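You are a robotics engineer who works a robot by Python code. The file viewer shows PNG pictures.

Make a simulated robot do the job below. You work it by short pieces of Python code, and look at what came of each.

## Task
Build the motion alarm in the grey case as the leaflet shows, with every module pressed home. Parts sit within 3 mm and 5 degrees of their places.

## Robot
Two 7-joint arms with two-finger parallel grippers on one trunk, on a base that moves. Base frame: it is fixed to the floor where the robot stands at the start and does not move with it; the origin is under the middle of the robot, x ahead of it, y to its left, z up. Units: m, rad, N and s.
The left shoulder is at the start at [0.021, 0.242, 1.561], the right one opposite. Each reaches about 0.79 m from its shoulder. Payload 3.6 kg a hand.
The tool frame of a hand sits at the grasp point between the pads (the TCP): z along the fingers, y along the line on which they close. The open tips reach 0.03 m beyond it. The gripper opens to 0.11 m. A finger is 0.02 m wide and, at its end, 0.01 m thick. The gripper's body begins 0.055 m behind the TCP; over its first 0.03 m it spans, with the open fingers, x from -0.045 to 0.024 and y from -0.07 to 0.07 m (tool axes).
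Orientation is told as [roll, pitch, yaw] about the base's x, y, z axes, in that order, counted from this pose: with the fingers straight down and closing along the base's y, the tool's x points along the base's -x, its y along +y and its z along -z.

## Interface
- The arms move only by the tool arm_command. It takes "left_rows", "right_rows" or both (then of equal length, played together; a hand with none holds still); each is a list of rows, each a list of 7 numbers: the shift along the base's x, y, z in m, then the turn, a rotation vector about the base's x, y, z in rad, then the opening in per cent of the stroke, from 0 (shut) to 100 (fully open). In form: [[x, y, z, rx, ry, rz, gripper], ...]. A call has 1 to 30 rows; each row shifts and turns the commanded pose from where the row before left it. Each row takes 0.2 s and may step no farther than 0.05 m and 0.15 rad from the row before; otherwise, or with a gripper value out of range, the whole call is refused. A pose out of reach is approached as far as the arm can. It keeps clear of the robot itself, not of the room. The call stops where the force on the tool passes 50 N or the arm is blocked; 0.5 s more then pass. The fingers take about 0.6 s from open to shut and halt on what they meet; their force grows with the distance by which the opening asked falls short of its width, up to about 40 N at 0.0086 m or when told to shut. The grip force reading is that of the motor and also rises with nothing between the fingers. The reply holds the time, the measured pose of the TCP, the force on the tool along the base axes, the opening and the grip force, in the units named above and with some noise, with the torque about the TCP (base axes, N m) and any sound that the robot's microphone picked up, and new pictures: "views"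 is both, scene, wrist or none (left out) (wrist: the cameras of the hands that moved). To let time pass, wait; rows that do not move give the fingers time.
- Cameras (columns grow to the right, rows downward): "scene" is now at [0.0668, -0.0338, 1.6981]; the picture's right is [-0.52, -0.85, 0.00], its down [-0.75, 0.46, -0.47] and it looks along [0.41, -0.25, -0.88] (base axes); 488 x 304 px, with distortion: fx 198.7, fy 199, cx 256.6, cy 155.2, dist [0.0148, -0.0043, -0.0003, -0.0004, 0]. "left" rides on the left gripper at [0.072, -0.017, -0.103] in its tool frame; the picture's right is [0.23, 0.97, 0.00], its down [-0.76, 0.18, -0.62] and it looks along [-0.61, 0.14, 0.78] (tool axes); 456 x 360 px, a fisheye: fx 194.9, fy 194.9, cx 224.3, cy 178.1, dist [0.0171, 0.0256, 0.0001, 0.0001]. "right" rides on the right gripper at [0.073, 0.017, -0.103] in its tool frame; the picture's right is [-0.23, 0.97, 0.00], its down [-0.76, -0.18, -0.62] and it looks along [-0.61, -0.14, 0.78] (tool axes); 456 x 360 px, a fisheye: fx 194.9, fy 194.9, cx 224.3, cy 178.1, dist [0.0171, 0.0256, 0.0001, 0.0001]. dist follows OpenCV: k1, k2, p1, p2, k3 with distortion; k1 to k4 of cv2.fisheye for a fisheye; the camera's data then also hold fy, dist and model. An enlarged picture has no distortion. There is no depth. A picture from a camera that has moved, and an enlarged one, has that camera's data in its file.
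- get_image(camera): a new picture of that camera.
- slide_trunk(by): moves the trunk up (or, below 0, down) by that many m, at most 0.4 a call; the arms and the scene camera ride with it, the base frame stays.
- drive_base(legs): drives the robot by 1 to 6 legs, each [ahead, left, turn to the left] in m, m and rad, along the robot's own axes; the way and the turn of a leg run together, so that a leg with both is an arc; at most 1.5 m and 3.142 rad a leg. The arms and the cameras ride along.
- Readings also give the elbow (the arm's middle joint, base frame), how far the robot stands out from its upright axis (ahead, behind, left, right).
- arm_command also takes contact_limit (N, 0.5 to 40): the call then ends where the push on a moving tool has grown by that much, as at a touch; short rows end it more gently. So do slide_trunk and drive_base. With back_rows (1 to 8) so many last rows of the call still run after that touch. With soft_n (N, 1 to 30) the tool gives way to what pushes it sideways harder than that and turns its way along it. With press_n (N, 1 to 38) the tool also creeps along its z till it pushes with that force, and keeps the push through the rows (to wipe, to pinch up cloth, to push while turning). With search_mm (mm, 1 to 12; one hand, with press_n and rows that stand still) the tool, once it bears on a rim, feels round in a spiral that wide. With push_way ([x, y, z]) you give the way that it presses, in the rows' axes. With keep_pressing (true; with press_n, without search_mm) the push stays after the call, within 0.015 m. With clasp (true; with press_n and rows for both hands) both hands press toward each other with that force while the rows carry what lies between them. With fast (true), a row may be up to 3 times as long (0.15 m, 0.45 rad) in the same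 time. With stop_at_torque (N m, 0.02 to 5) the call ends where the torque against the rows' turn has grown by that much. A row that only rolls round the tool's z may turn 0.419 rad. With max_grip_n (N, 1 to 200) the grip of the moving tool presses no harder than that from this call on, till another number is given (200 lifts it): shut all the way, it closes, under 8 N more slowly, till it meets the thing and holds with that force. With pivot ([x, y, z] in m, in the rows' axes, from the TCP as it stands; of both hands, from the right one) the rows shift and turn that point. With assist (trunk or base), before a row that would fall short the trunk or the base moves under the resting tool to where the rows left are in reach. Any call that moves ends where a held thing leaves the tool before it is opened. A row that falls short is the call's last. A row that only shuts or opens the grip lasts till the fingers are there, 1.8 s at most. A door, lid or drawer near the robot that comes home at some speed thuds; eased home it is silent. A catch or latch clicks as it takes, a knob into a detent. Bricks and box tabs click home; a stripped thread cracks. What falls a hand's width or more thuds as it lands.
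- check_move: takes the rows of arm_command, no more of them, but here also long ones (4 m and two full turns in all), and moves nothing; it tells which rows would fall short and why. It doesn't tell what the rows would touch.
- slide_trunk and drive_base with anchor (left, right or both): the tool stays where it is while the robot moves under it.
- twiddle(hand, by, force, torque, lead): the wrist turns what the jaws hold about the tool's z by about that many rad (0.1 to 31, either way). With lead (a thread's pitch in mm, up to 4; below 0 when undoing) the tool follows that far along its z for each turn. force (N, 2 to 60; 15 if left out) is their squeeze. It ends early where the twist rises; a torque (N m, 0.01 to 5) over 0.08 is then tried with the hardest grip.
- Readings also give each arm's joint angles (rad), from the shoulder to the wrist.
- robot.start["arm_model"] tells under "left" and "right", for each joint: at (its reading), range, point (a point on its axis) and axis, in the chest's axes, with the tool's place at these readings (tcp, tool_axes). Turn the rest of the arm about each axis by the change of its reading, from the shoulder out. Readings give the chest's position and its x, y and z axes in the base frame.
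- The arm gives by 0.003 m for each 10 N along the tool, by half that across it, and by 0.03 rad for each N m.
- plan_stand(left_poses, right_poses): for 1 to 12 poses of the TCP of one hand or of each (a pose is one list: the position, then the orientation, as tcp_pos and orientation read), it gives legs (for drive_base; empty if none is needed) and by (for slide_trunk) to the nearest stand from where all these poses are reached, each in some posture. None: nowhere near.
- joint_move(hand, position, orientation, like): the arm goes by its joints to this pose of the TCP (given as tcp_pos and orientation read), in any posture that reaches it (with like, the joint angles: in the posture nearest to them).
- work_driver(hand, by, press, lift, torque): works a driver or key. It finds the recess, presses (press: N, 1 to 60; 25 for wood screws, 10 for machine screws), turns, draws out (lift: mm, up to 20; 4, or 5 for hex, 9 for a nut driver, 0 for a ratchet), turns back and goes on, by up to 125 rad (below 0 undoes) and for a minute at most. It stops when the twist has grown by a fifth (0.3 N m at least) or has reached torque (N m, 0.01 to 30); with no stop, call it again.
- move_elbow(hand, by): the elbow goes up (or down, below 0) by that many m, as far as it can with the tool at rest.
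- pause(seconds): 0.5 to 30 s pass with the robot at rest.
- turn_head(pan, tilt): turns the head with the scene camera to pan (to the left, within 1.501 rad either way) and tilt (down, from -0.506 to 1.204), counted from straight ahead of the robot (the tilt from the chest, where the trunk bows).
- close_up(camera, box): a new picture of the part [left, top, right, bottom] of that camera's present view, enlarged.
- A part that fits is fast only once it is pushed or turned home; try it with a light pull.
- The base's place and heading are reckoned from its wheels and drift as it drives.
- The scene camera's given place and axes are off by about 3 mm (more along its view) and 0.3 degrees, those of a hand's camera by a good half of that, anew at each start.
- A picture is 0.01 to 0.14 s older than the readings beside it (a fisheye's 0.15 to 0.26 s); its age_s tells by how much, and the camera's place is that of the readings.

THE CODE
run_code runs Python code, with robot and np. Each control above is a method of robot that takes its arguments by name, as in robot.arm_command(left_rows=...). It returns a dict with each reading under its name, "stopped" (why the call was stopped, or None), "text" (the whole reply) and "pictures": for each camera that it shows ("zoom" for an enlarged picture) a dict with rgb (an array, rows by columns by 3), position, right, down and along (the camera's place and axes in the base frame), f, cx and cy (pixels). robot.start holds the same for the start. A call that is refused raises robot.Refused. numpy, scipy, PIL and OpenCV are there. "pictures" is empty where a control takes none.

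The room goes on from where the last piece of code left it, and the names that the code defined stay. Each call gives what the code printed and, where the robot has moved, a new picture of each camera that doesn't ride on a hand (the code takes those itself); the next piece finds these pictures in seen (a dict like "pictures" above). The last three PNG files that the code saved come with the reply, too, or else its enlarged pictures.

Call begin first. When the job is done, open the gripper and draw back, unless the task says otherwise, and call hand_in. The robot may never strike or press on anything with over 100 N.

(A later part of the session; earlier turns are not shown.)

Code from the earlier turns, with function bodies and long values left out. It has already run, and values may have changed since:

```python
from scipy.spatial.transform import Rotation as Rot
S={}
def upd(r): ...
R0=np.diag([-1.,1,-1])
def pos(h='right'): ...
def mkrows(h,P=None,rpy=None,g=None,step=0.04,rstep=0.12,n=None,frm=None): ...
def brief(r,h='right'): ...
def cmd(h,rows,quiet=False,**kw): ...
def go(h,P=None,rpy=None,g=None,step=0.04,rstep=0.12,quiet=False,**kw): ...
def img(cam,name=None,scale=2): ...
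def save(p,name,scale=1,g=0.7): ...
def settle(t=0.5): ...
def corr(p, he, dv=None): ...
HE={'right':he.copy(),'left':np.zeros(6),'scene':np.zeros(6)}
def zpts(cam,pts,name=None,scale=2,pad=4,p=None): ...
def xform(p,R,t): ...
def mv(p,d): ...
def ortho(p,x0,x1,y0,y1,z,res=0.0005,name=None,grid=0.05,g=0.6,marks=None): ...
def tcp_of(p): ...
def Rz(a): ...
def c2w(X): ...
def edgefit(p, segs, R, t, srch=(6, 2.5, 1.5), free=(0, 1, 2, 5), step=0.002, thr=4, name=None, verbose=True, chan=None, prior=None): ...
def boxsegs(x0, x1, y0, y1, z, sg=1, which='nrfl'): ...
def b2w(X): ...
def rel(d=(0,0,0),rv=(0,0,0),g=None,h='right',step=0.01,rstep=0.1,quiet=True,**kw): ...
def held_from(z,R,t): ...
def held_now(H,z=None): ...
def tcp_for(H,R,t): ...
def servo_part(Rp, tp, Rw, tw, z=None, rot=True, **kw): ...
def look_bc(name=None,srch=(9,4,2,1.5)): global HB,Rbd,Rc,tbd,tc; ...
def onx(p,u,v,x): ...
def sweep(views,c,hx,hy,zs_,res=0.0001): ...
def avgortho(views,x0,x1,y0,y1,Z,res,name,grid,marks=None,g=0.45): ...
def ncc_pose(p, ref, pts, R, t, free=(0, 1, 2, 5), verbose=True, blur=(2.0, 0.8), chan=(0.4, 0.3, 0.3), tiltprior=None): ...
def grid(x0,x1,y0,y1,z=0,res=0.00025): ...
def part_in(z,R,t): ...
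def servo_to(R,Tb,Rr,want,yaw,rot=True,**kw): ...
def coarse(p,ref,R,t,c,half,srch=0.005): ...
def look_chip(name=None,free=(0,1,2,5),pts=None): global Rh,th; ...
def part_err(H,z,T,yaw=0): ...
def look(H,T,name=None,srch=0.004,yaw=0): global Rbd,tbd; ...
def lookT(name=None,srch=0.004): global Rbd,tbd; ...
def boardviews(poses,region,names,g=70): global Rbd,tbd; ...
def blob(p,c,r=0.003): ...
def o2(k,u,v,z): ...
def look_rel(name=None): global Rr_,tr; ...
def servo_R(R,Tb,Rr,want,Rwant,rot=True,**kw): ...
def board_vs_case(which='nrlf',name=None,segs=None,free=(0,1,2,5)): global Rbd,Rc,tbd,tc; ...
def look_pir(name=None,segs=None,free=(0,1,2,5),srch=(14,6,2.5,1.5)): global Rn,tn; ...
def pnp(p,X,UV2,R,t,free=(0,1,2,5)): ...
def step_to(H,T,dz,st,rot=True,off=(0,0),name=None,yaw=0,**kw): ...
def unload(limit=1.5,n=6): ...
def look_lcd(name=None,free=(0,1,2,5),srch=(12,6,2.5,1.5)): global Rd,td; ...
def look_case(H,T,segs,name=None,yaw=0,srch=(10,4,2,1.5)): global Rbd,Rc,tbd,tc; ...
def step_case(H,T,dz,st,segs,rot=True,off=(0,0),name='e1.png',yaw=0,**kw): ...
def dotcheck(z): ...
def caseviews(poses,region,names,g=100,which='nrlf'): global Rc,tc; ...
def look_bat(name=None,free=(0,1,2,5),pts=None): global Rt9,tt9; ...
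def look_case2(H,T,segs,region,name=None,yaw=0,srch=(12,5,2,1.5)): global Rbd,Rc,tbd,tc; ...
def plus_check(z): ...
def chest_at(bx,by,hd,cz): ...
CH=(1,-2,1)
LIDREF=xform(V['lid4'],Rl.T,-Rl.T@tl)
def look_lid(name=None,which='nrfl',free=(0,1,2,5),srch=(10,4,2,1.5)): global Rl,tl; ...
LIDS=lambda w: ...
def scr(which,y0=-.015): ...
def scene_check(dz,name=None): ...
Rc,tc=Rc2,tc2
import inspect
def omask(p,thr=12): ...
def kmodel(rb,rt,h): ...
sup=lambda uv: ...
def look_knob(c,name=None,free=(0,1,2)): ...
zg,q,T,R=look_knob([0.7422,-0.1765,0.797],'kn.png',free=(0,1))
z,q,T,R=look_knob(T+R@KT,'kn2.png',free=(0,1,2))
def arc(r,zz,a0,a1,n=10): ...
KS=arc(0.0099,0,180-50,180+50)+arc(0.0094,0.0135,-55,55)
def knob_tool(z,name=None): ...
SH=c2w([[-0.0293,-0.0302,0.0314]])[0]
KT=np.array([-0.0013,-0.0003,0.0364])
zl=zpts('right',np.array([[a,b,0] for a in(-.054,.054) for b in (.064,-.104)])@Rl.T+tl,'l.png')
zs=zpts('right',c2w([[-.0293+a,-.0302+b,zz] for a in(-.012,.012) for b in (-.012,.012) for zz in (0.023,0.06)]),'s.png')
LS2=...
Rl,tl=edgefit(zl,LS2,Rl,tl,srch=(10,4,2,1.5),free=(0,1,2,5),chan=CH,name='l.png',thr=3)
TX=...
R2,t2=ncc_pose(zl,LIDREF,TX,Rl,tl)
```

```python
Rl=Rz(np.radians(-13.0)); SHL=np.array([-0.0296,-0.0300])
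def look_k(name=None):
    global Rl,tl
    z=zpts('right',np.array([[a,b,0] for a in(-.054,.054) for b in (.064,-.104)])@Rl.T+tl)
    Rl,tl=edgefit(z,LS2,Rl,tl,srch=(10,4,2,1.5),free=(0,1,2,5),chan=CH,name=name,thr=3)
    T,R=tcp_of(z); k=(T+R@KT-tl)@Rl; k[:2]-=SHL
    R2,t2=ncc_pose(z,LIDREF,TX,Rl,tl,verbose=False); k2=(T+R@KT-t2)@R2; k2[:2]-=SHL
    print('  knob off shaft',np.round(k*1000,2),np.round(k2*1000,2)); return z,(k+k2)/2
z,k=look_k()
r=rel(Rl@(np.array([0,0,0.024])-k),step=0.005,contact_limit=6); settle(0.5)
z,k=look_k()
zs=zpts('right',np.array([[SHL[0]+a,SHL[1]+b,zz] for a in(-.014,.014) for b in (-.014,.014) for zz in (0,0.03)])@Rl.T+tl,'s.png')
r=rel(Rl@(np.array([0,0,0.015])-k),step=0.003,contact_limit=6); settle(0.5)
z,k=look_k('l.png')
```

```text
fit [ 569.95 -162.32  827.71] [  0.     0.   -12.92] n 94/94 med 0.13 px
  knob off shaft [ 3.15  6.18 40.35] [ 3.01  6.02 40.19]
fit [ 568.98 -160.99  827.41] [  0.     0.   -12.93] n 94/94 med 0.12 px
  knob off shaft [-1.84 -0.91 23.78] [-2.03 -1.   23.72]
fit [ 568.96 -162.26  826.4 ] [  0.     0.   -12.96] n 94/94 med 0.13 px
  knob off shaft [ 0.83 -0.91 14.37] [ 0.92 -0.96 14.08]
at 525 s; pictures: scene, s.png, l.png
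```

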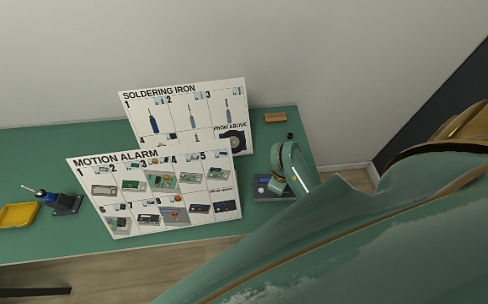

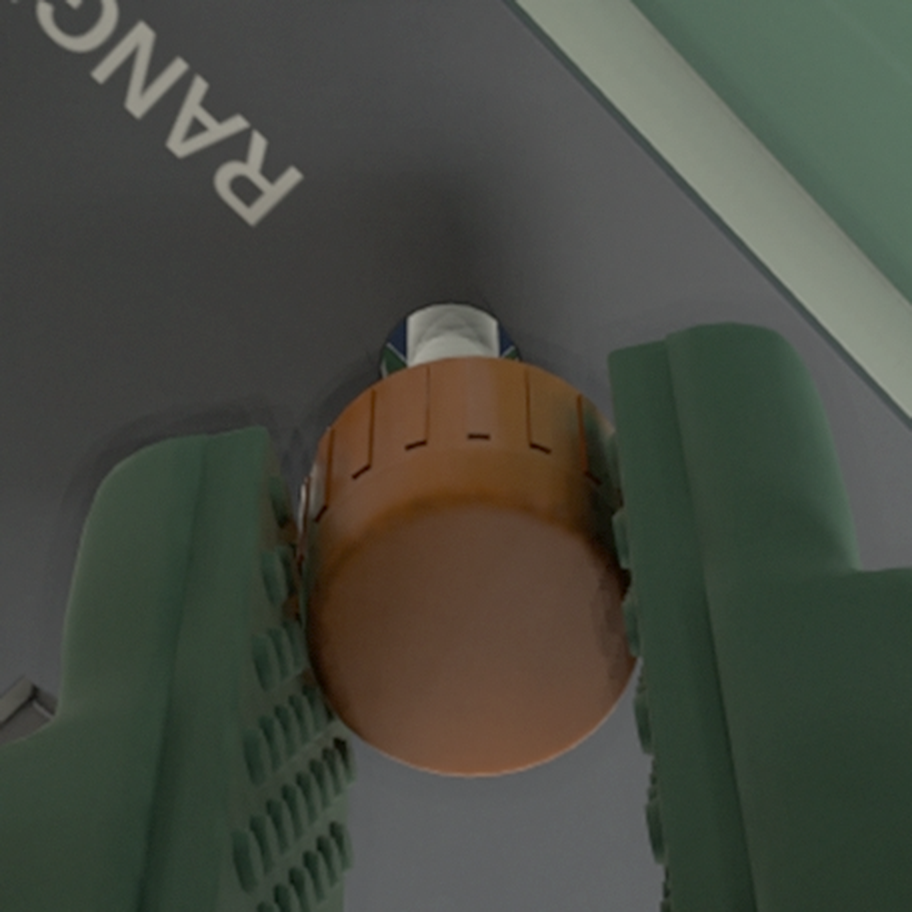

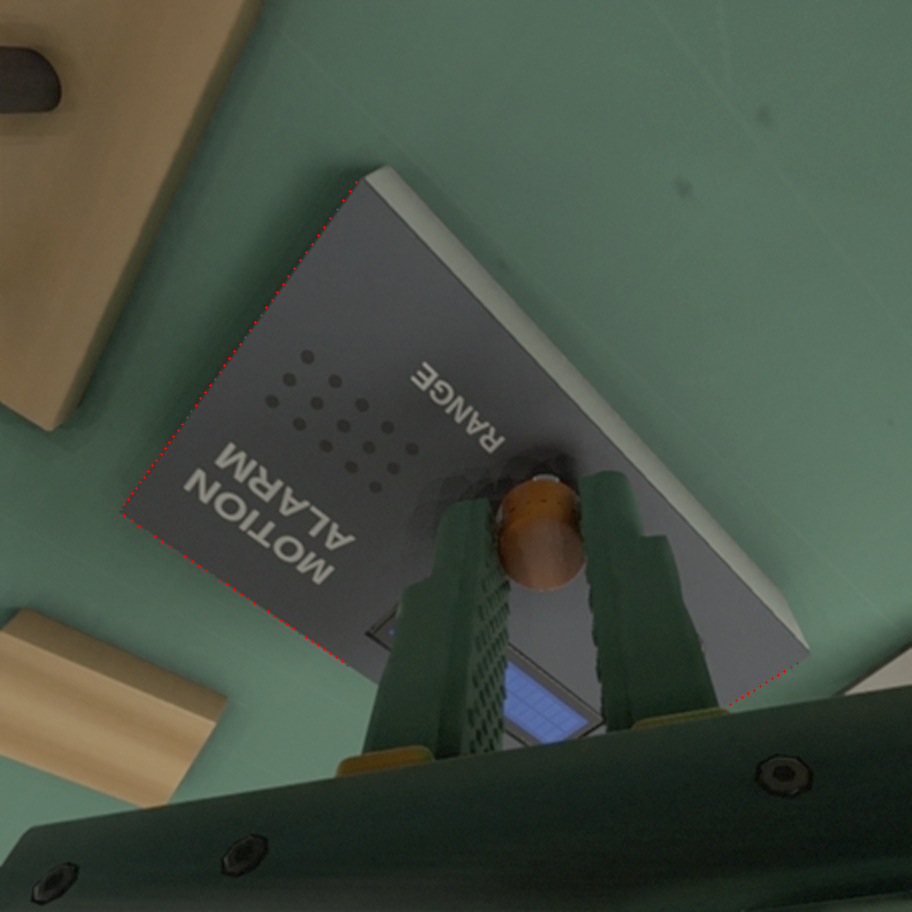

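```python
r=rel(Rl@np.array([-0.0006,0.0007,-0.0015]),step=0.001,contact_limit=5); settle(0.5)
z,k=look_k()
for i in range(2):
    if np.linalg.norm(k[:2])>0.0006:
        r=rel(Rl@np.r_[-0.6*k[:2],-0.0003],step=0.001,contact_limit=5); settle(0.5); z,k=look_k()
print(S['right_mean force'])
```

```text
fit [ 569.26 -162.42  827.25] [  0.     0.   -12.96] n 94/94 med 0.14 px
  knob off shaft [-0.7   0.26 13.55] [-0.62  0.23 13.29]
fit [ 569.12 -162.38  827.24] [  0.     0.   -12.92] n 94/94 med 0.12 px
  knob off shaft [-0.58  0.3  13.56] [-0.58  0.27 13.36]
fit [ 570.45 -160.38  827.7 ] [  0.     0.   -12.95] n 94/94 med 0.09 px
  knob off shaft [ 0.69  0.35 13.26] [ 0.58  0.34 13.17]
[0.13, -0.08, -0.17]
at 528 s; pictures: scene, 1176_zoom.png, 1180_zoom.png, 1184_zoom.png
```

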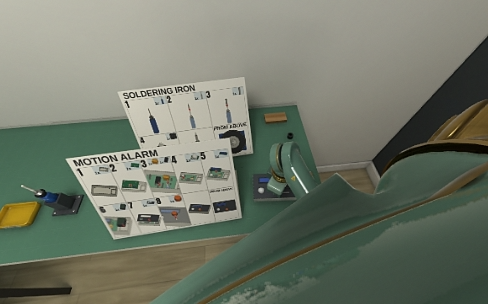

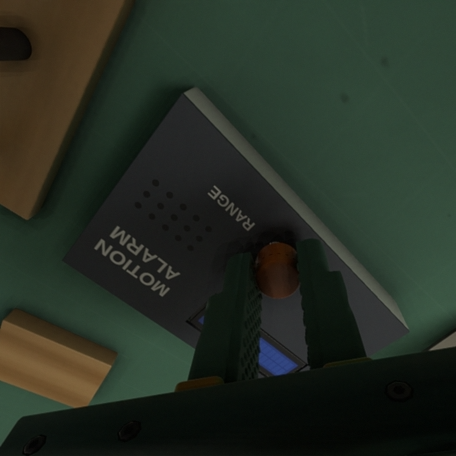

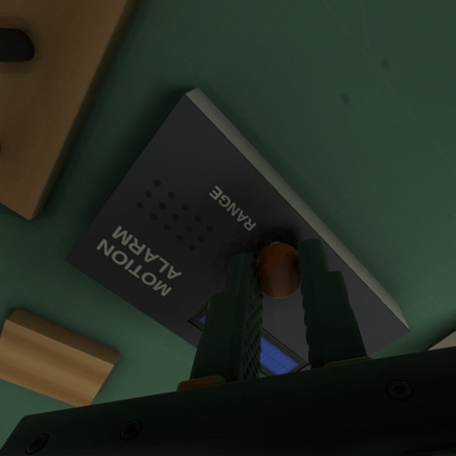

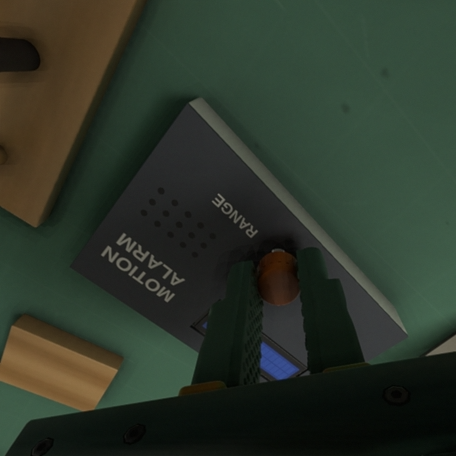

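```python
r=rel(Rl@np.array([-0.0002,-0.0001,-0.005]),step=0.001,contact_limit=5,quiet=False); settle(0.5)
z,k=look_k('l.png'); print(S['right_mean force'])
```

```text
right pos [ 0.5334 -0.1863  0.8722] rpy [0.0, -0.002, 0.8] F [0.4, -0.5, -0.7] T [-0.02, -0.01, 0.02] w 0.0179 gf 19.9 | stop: None []
fit [ 570.46 -161.85  827.96] [  0.     0.   -13.06] n 93/94 med 0.09 px
  knob off shaft [0.34 0.58 8.6 ] [0.24 0.58 8.54]
[-0.29, 0.43, 0.17]
at 530 s; pictures: scene, l.png
```

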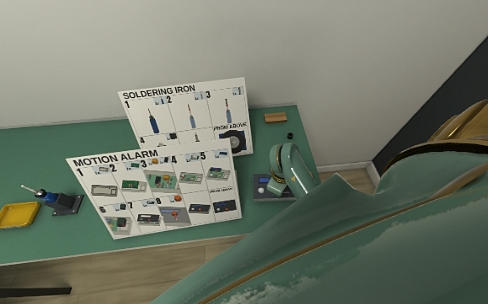

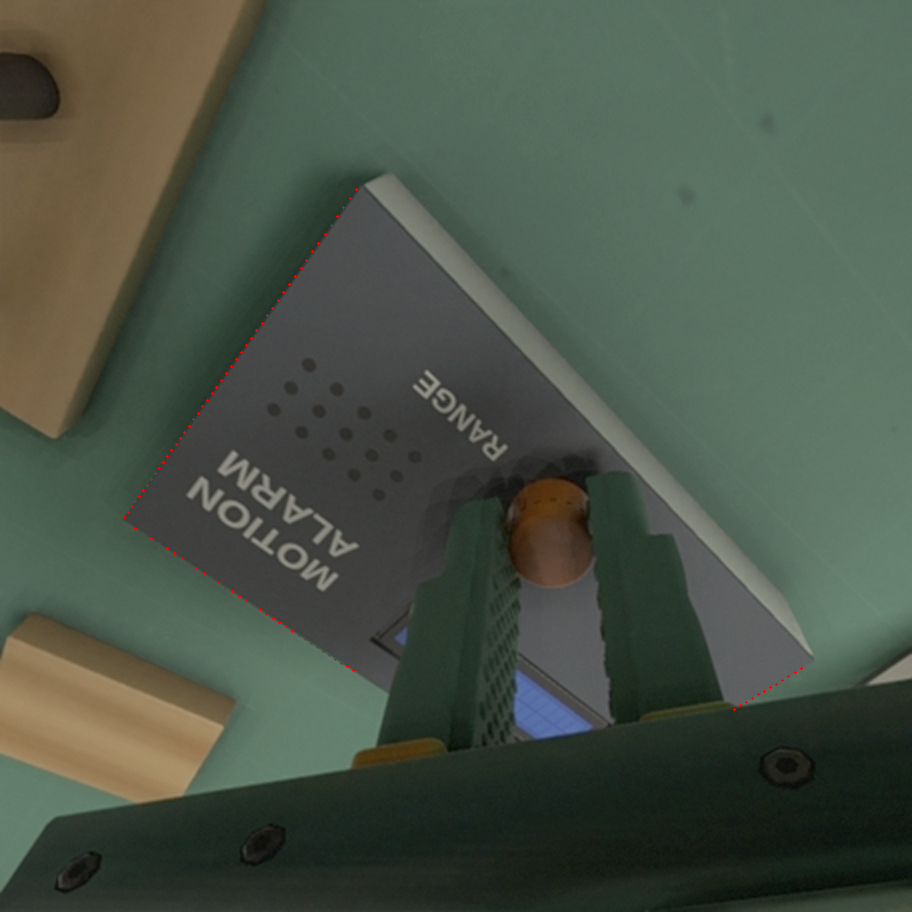

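```python
r=rel(Rl@np.array([-0.0001,-0.0003,-0.010]),step=0.001,contact_limit=6,quiet=False); settle(0.5)
z,k=look_k('l.png'); print(S['right_mean force'])
zs=zpts('right',np.array([[SHL[0]+a,SHL[1]+b,zz] for a in(-.018,.018) for b in (-.018,.018) for zz in (0,0.02)])@Rl.T+tl,'s.png'); knob_tool(zs)
```

```text
right pos [ 0.5351 -0.1853  0.8656] rpy [-0.002, -0.002, 0.798] F [-0.8, 0.9, 5.6] T [0.0, -0.04, 0.02] w 0.0179 gf 19.4 | stop: None ['heard: snap']
fit [ 569.47 -161.9   827.27] [  0.     0.   -12.99] n 85/94 med 0.11 px
  knob off shaft [0.65 0.09 0.45] [0.74 0.15 0.26]
[-0.46, -0.14, 5.19]
fit [ 534.3  -184.55  827.72] [-0.24  0.03 45.64] n 34/60 med 0.19 px
[-1.12 -0.14 36.4 ]
at 533 s; pictures: scene, l.png, s.png
```

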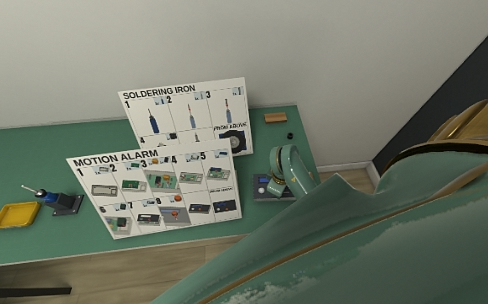

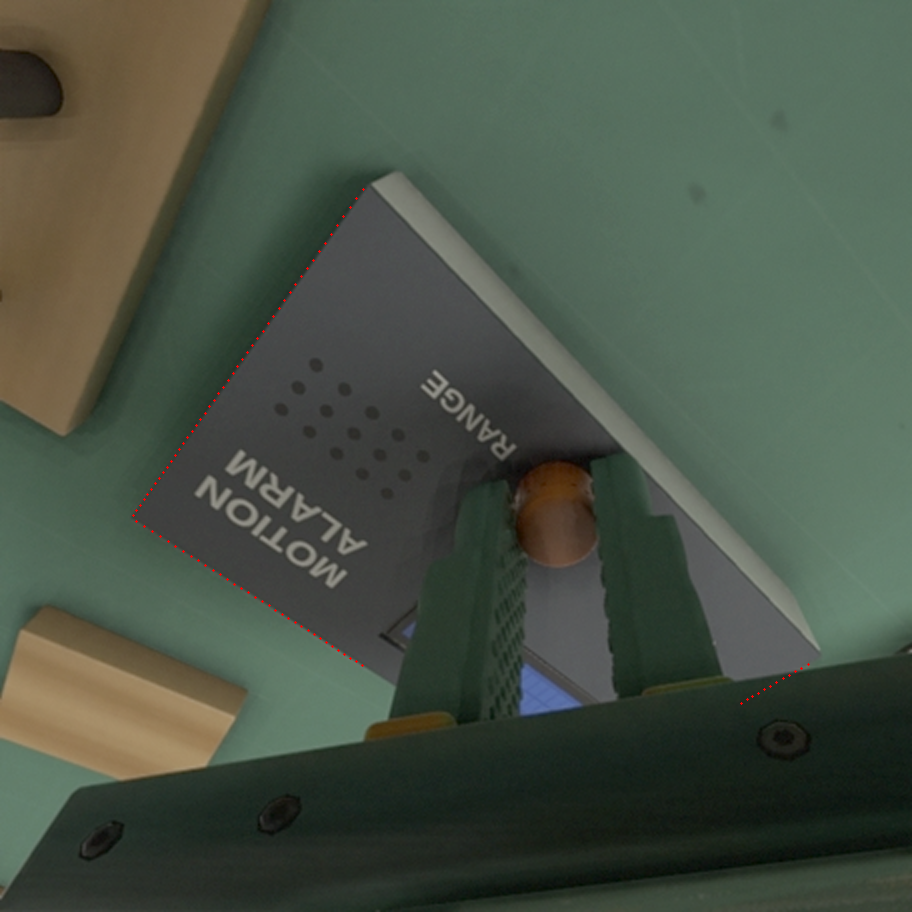

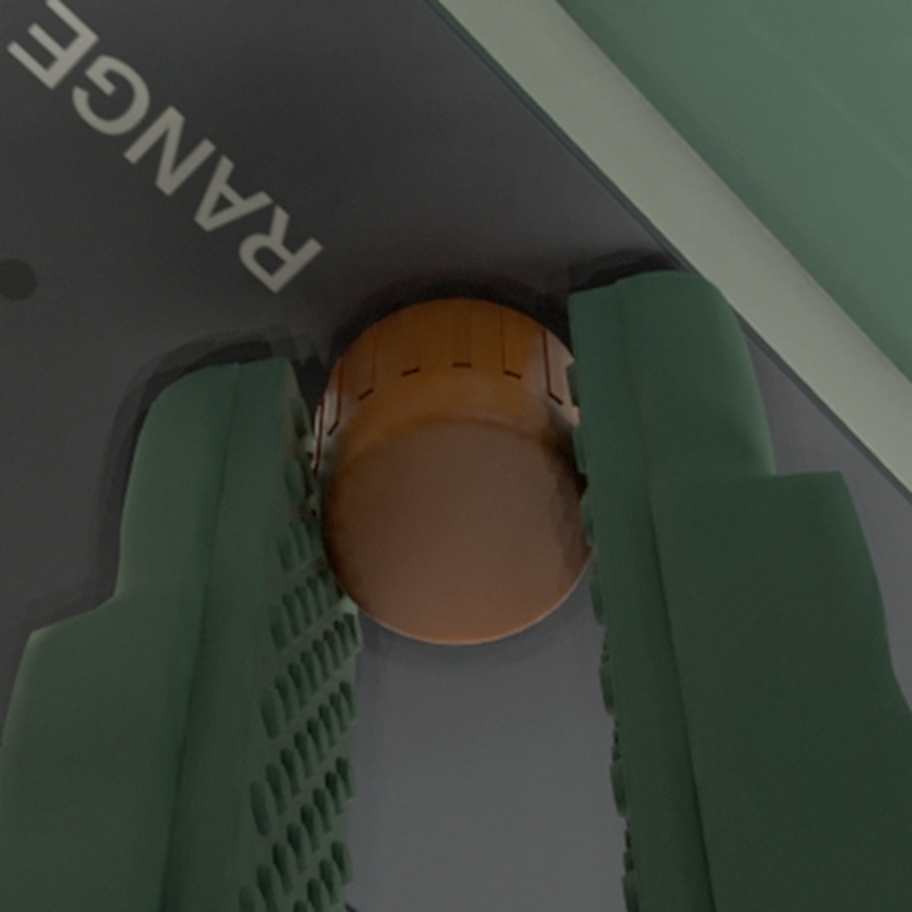

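```python
r=cmd('right',[[0,0,0,0,0,0,0]]*5,press_n=12)
z,k=look_k()
unload()
r=cmd('right',[[0,0,0,0,0,0,27]]*3)
r=rel([0,0,0.018],step=0.004,contact_limit=5,quiet=False)
r=rel([0,0,0.04],step=0.02,quiet=False); settle(0.5)
z=zpts('right',np.array([[a,b,0] for a in(-.054,.054) for b in (.064,-.104)])@Rl.T+tl)
Rl,tl=edgefit(z,LS2,Rl,tl,srch=(10,4,2,1.5),free=(0,1,2,5),chan=CH,name='l.png',thr=3)
z2,q,T2_,R=look_knob(Rl@np.r_[SHL,0.0004]+tl,'kn.png',free=(0,1))
Ta,Ra=tcp_of(z); print('knob in lid',np.round((Ta+Ra@((q-T2_)@R)-tl)@Rl*1000,2))
```

```text
right pos [ 0.535  -0.1851  0.8655] rpy [-0.007, -0.004, 0.796] F [-0.1, -0.6, 11.8] T [-0.02, -0.03, -0.01] w 0.0179 gf 19.6 | stop: None []
fit [ 570.38 -161.62  828.5 ] [  0.    0.  -12.9] n 85/94 med 0.15 px
  knob off shaft [0.55 0.11 0.35] [0.77 0.18 0.09]
right pos [ 0.5349 -0.1846  0.8654] rpy [-0.005, -0.002, 0.797] F [0.3, -2.0, 0.7] T [-0.01, -0.04, -0.06] w 0.0179 gf 19.3 | stop: None []
right pos [ 0.535  -0.1844  0.8652] rpy [-0.005, -0.002, 0.797] F [0.0, 0.5, -0.6] T [-0.01, 0.02, -0.02] w 0.0296 gf 0.1 | stop: None []
right pos [ 0.5335 -0.1837  0.8832] rpy [-0.005, -0.004, 0.797] F [-0.5, -1.3, 0.1] T [0.03, -0.02, -0.01] w 0.0296 gf 0.2 | stop: None []
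right pos [ 0.5336 -0.1844  0.9214] rpy [-0.005, -0.002, 0.797] F [0.1, 0.3, -0.5] T [0.02, 0.0, 0.01] w 0.0296 gf 0.0 | stop: None []
fit [ 570.5  -161.    827.91] [  0.     0.   -12.94] n 87/94 med 0.09 px
knob base [ 535.5  -182.96  828.31] res 5.0 in tool [-2.13 -1.92 94.37] d world [  3.15  -0.08 -94.36]
knob in lid [-29.2  -29.24   0.4 ]
at 541 s; pictures: scene, l.png, kn.png
```

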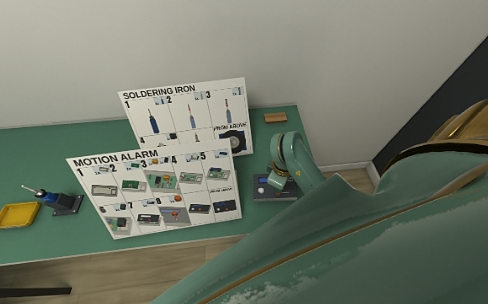

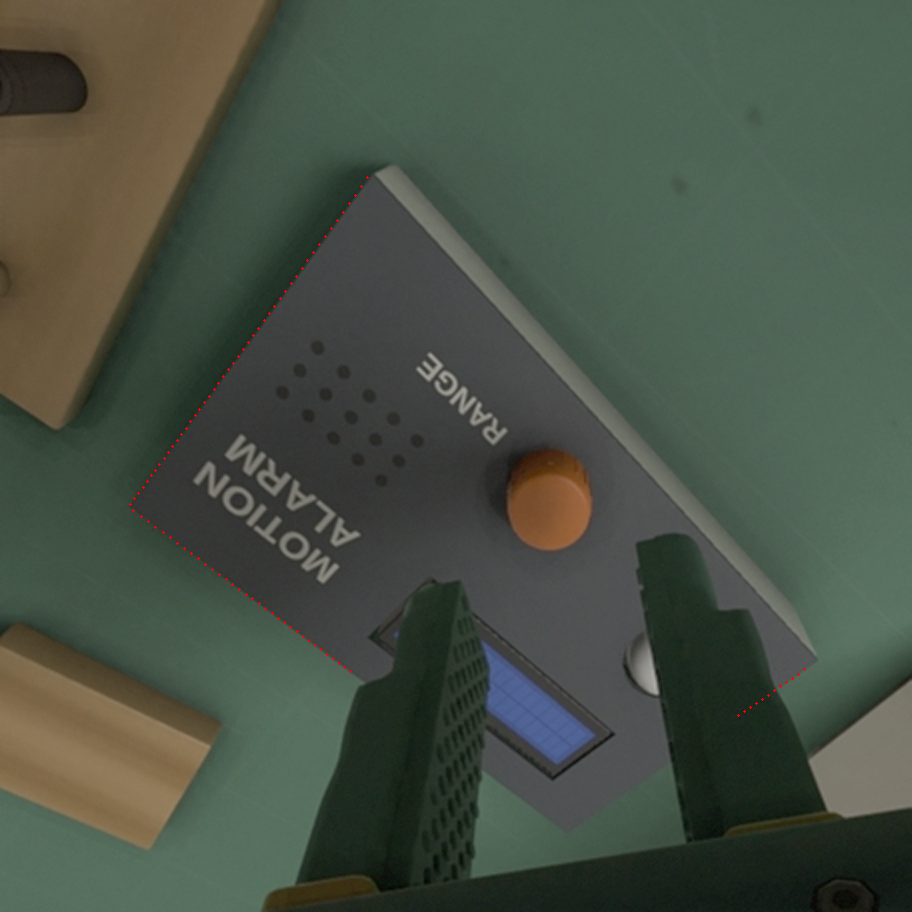

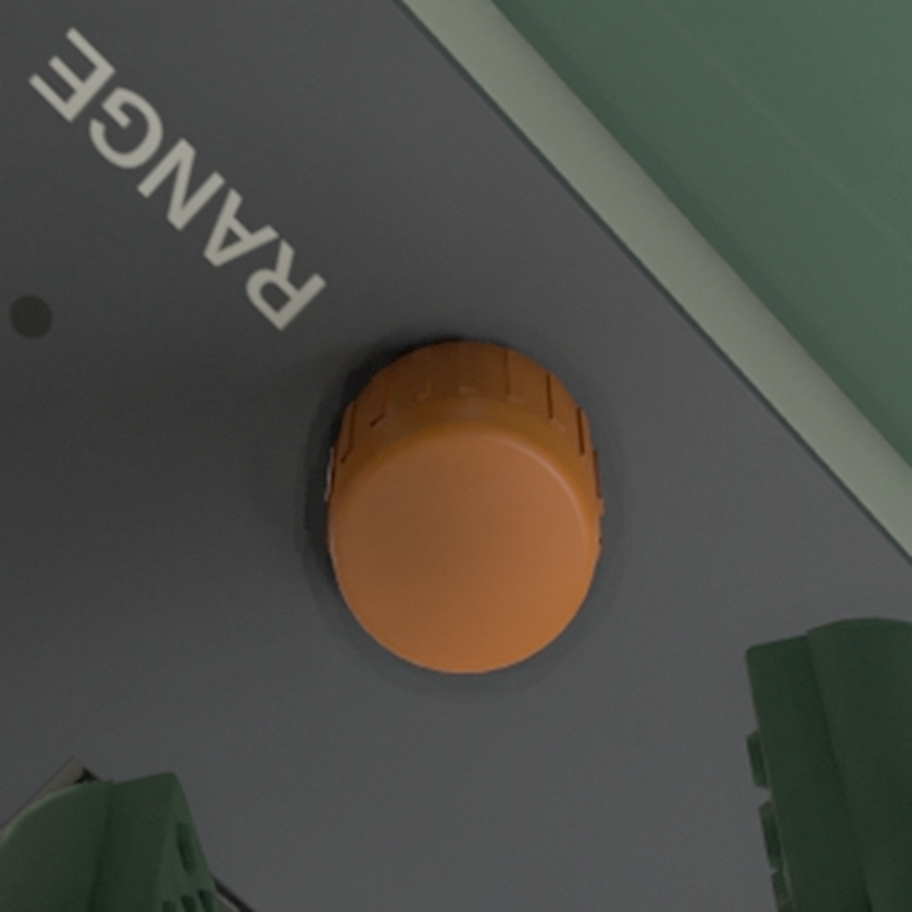

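```python
rows=mkrows('right',np.array([0.44,-0.215,0.915]),[0,0,0.3],60,0.03,0.1)
print(robot.check_move(right_rows=rows)['text'][:300])
r=cmd('right',rows); settle(0.7)
p=img('right','r.png')
z=zpts('right',np.array([[a,b,zz] for a in(-.054,.054) for b in (.064,-.104) for zz in (-0.03,0.015)])@Rl.T+tl,'l.png')
```

```text
every row is in reach
right pos [ 0.4386 -0.2148  0.9177] rpy [-0.001, 0.002, 0.301] F [-0.7, 0.6, 0.3] T [-0.02, -0.01, 0.02] w 0.0659 gf 0.1 | stop: None []
at 543 s; pictures: scene, r.png, l.png
```

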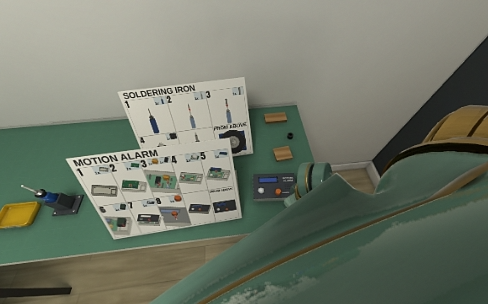

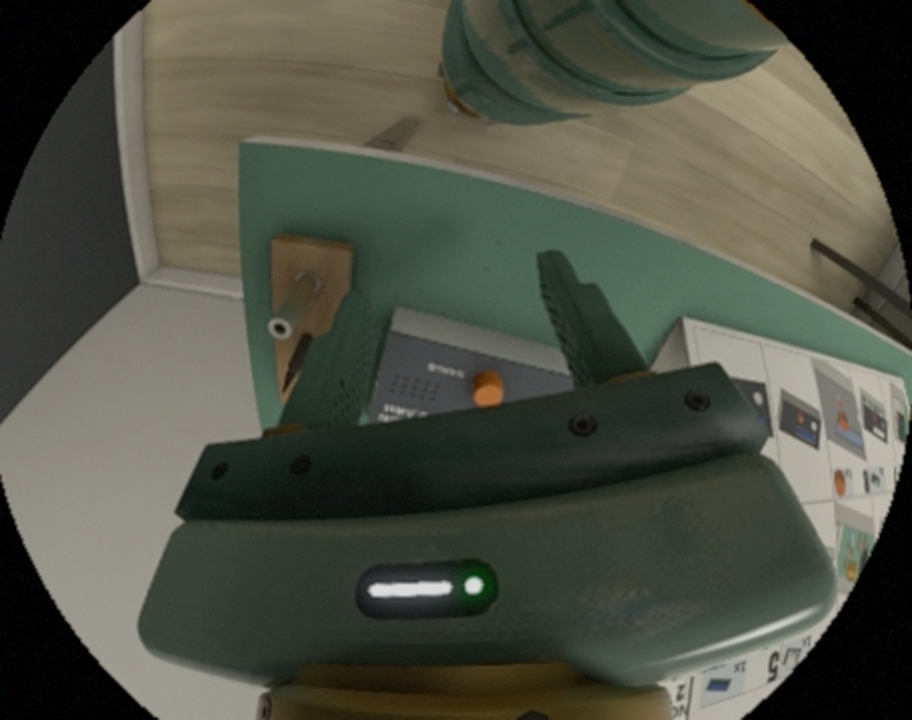

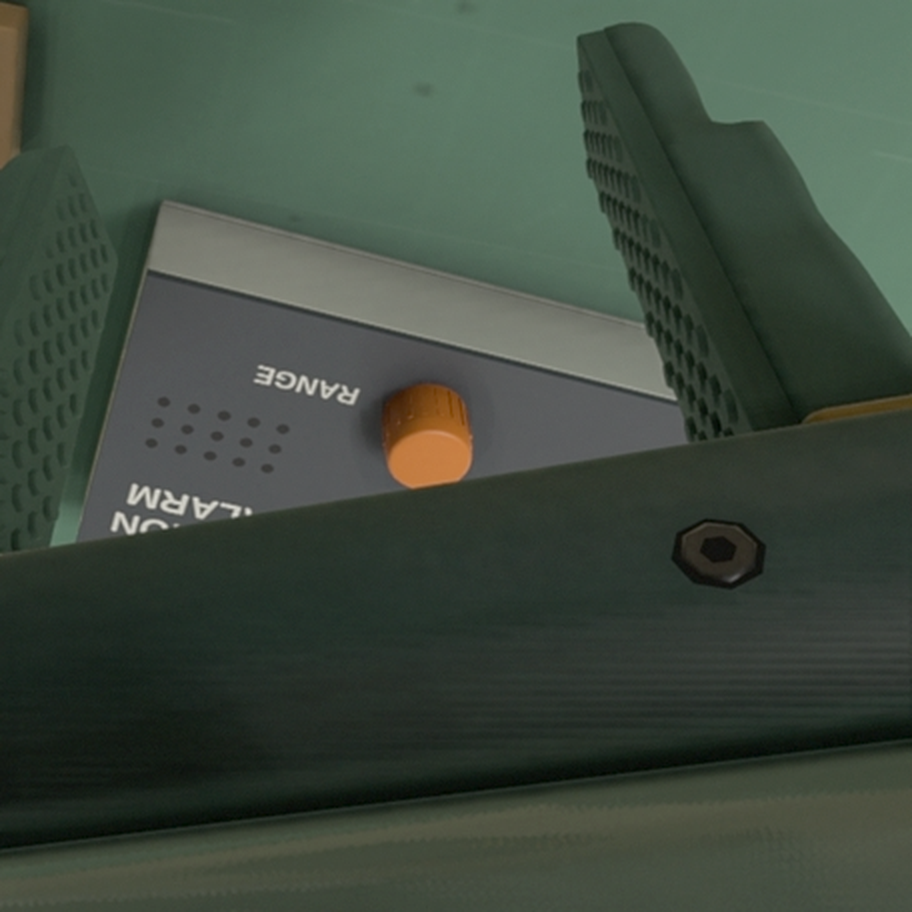

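```python
r=go('right',np.array([0.44,-0.24,1.02]),[0,0,0.3],60,step=0.03)
rows=mkrows('right',np.array([0.43,-0.34,1.04]),[0,0,0.3],100,0.03,0.1)
print(robot.check_move(right_rows=rows)['text'][:300])
r=cmd('right',rows); settle(1.0)
s=zpts('scene',c2w([[a,b,0.03] for a in(-.07,.07) for b in (.075,-.115)]),'fin.png')
save(robot.start['pictures']['scene'],'start.png',2)
p=img('right','r.png')
```

```text
right pos [ 0.4415 -0.2295  0.9734] rpy [0.0, 0.004, 0.305] F [0.2, 0.1, 0.3] T [-0.01, -0.01, -0.02] w 0.0659 gf 0.1 | stop: None ['right hand out of reach, approached as far as the arm can: row 3 (row 3: joint 4 at its end (1 is at the shoulder); short by 0.022 m and 0.0 rad)']
right hand would fall short: row 1, 2, 3, 4, 5 (row 1: joint 4 at its end (1 is at the shoulder); short by 0.024 m and 0.0 rad; the last pose is in reach with the trunk moved by 0.05 m; with assist the robot looks for a place from which the rows are in reach)
right pos [ 0.4419 -0.2298  0.9741] rpy [0.002, 0.003, 0.296] F [0.7, 0.3, 0.4] T [0.0, -0.02, 0.01] w 0.1099 gf 0.1 | stop: None ['right hand out of reach, approached as far as the arm can: row 1 (row 1: joint 4 at its end (1 is at the shoulder); short by 0.024 m and 0.0 rad)']
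at 546 s; pictures: scene, fin.png, start.png, r.png
```

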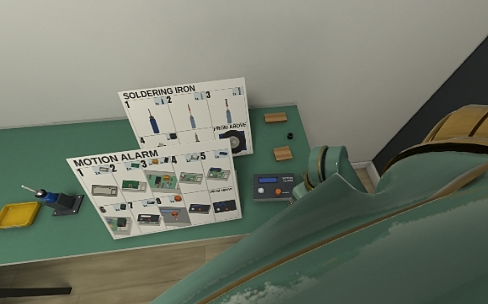

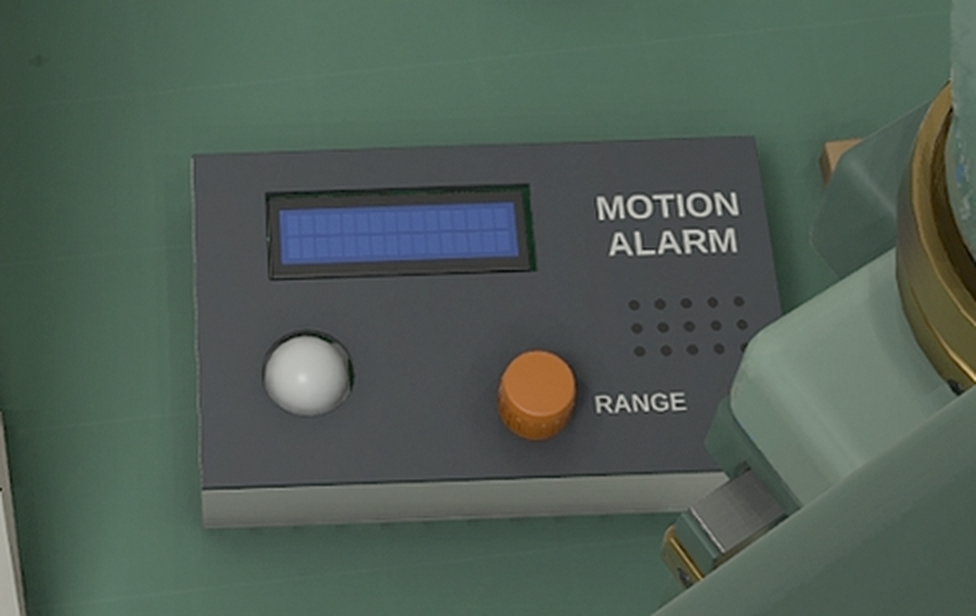

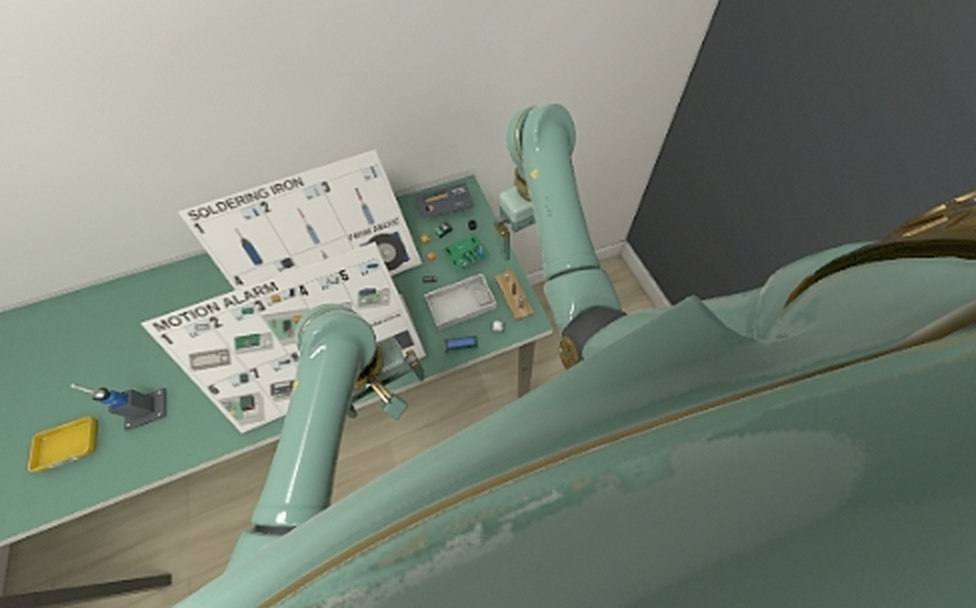

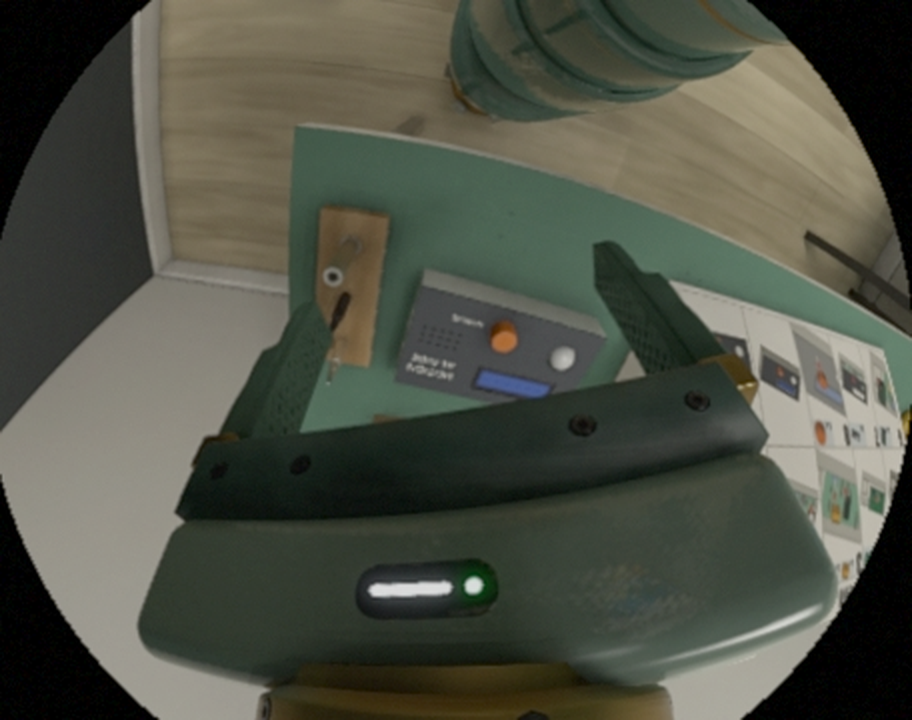

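```python
r=upd(robot.slide_trunk(by=0.10)); brief(r); settle(0.5)
s0=corr(robot.start['pictures']['scene'],HE['scene'])
C=np.array([o2(s0,u,v,0.824) for u,v in [(425,296),(482,274),(497,306),(438,328)]]); print(C, C.mean(0))
d=(C[0]+C[3]-C[1]-C[2])/2; print('start yaw',np.degrees(np.arctan2(d[1],d[0]))-90)
print('now',Rl@np.array([0,-0.0203,0])+tl, np.degrees(Rot.from_matrix(Rl).as_euler('xyz')[2]))
print(pos('left'),pos('right'),S['right_gripper_width'],S['left_gripper_width'])
s=zpts('scene',c2w([[a,b,0.03] for a in(-.1,.3) for b in (.1,-.2)]),'fin.png')
```

```text
right pos [ 0.4413 -0.2296  1.0726] rpy [0.002, 0.003, 0.296] F [-0.8, -0.3, 0.2] T [0.01, -0.01, 0.02] w 0.1099 gf 0.0 | stop: None []
[[ 0.6238 -0.108   0.824 ]
 [ 0.607  -0.2647  0.824 ]
 [ 0.5034 -0.2502  0.824 ]
 [ 0.5251 -0.0963  0.824 ]] [ 0.5648 -0.1798  0.824 ]
start yaw -7.070828568226446
now [ 0.566  -0.1808  0.8279] -12.935631616686859
[0.2626 0.4407 1.0811] [ 0.4414 -0.2303  1.0727] 0.1099 0.1103
at 548 s; pictures: scene, fin.png
```

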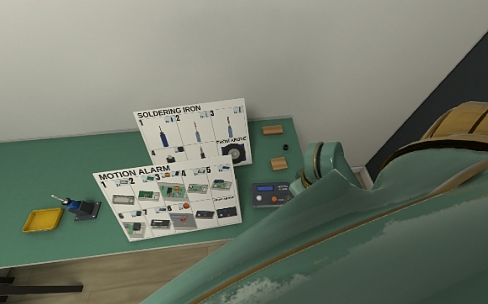

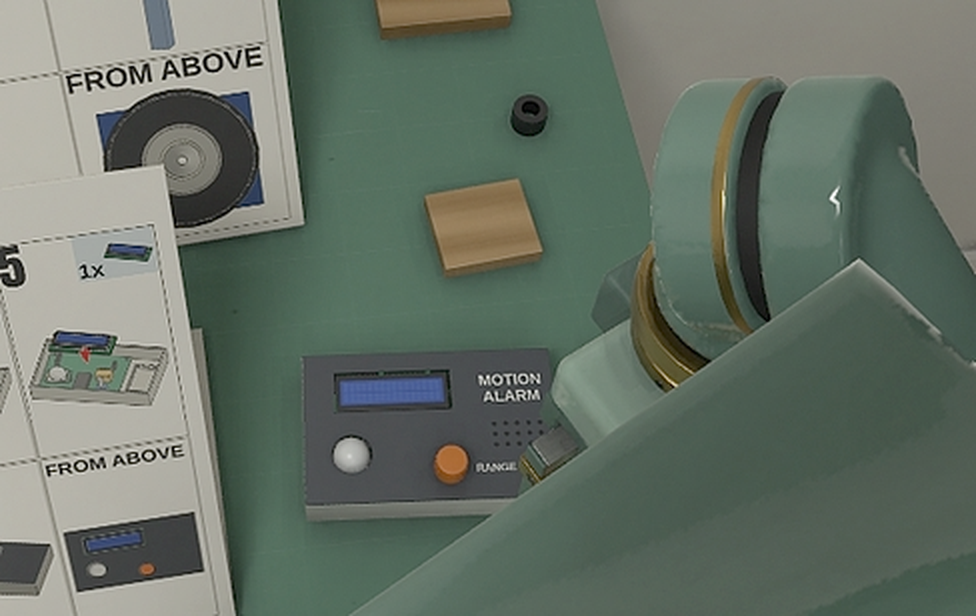

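Request:
hand_in()

```text
Handed in.
```

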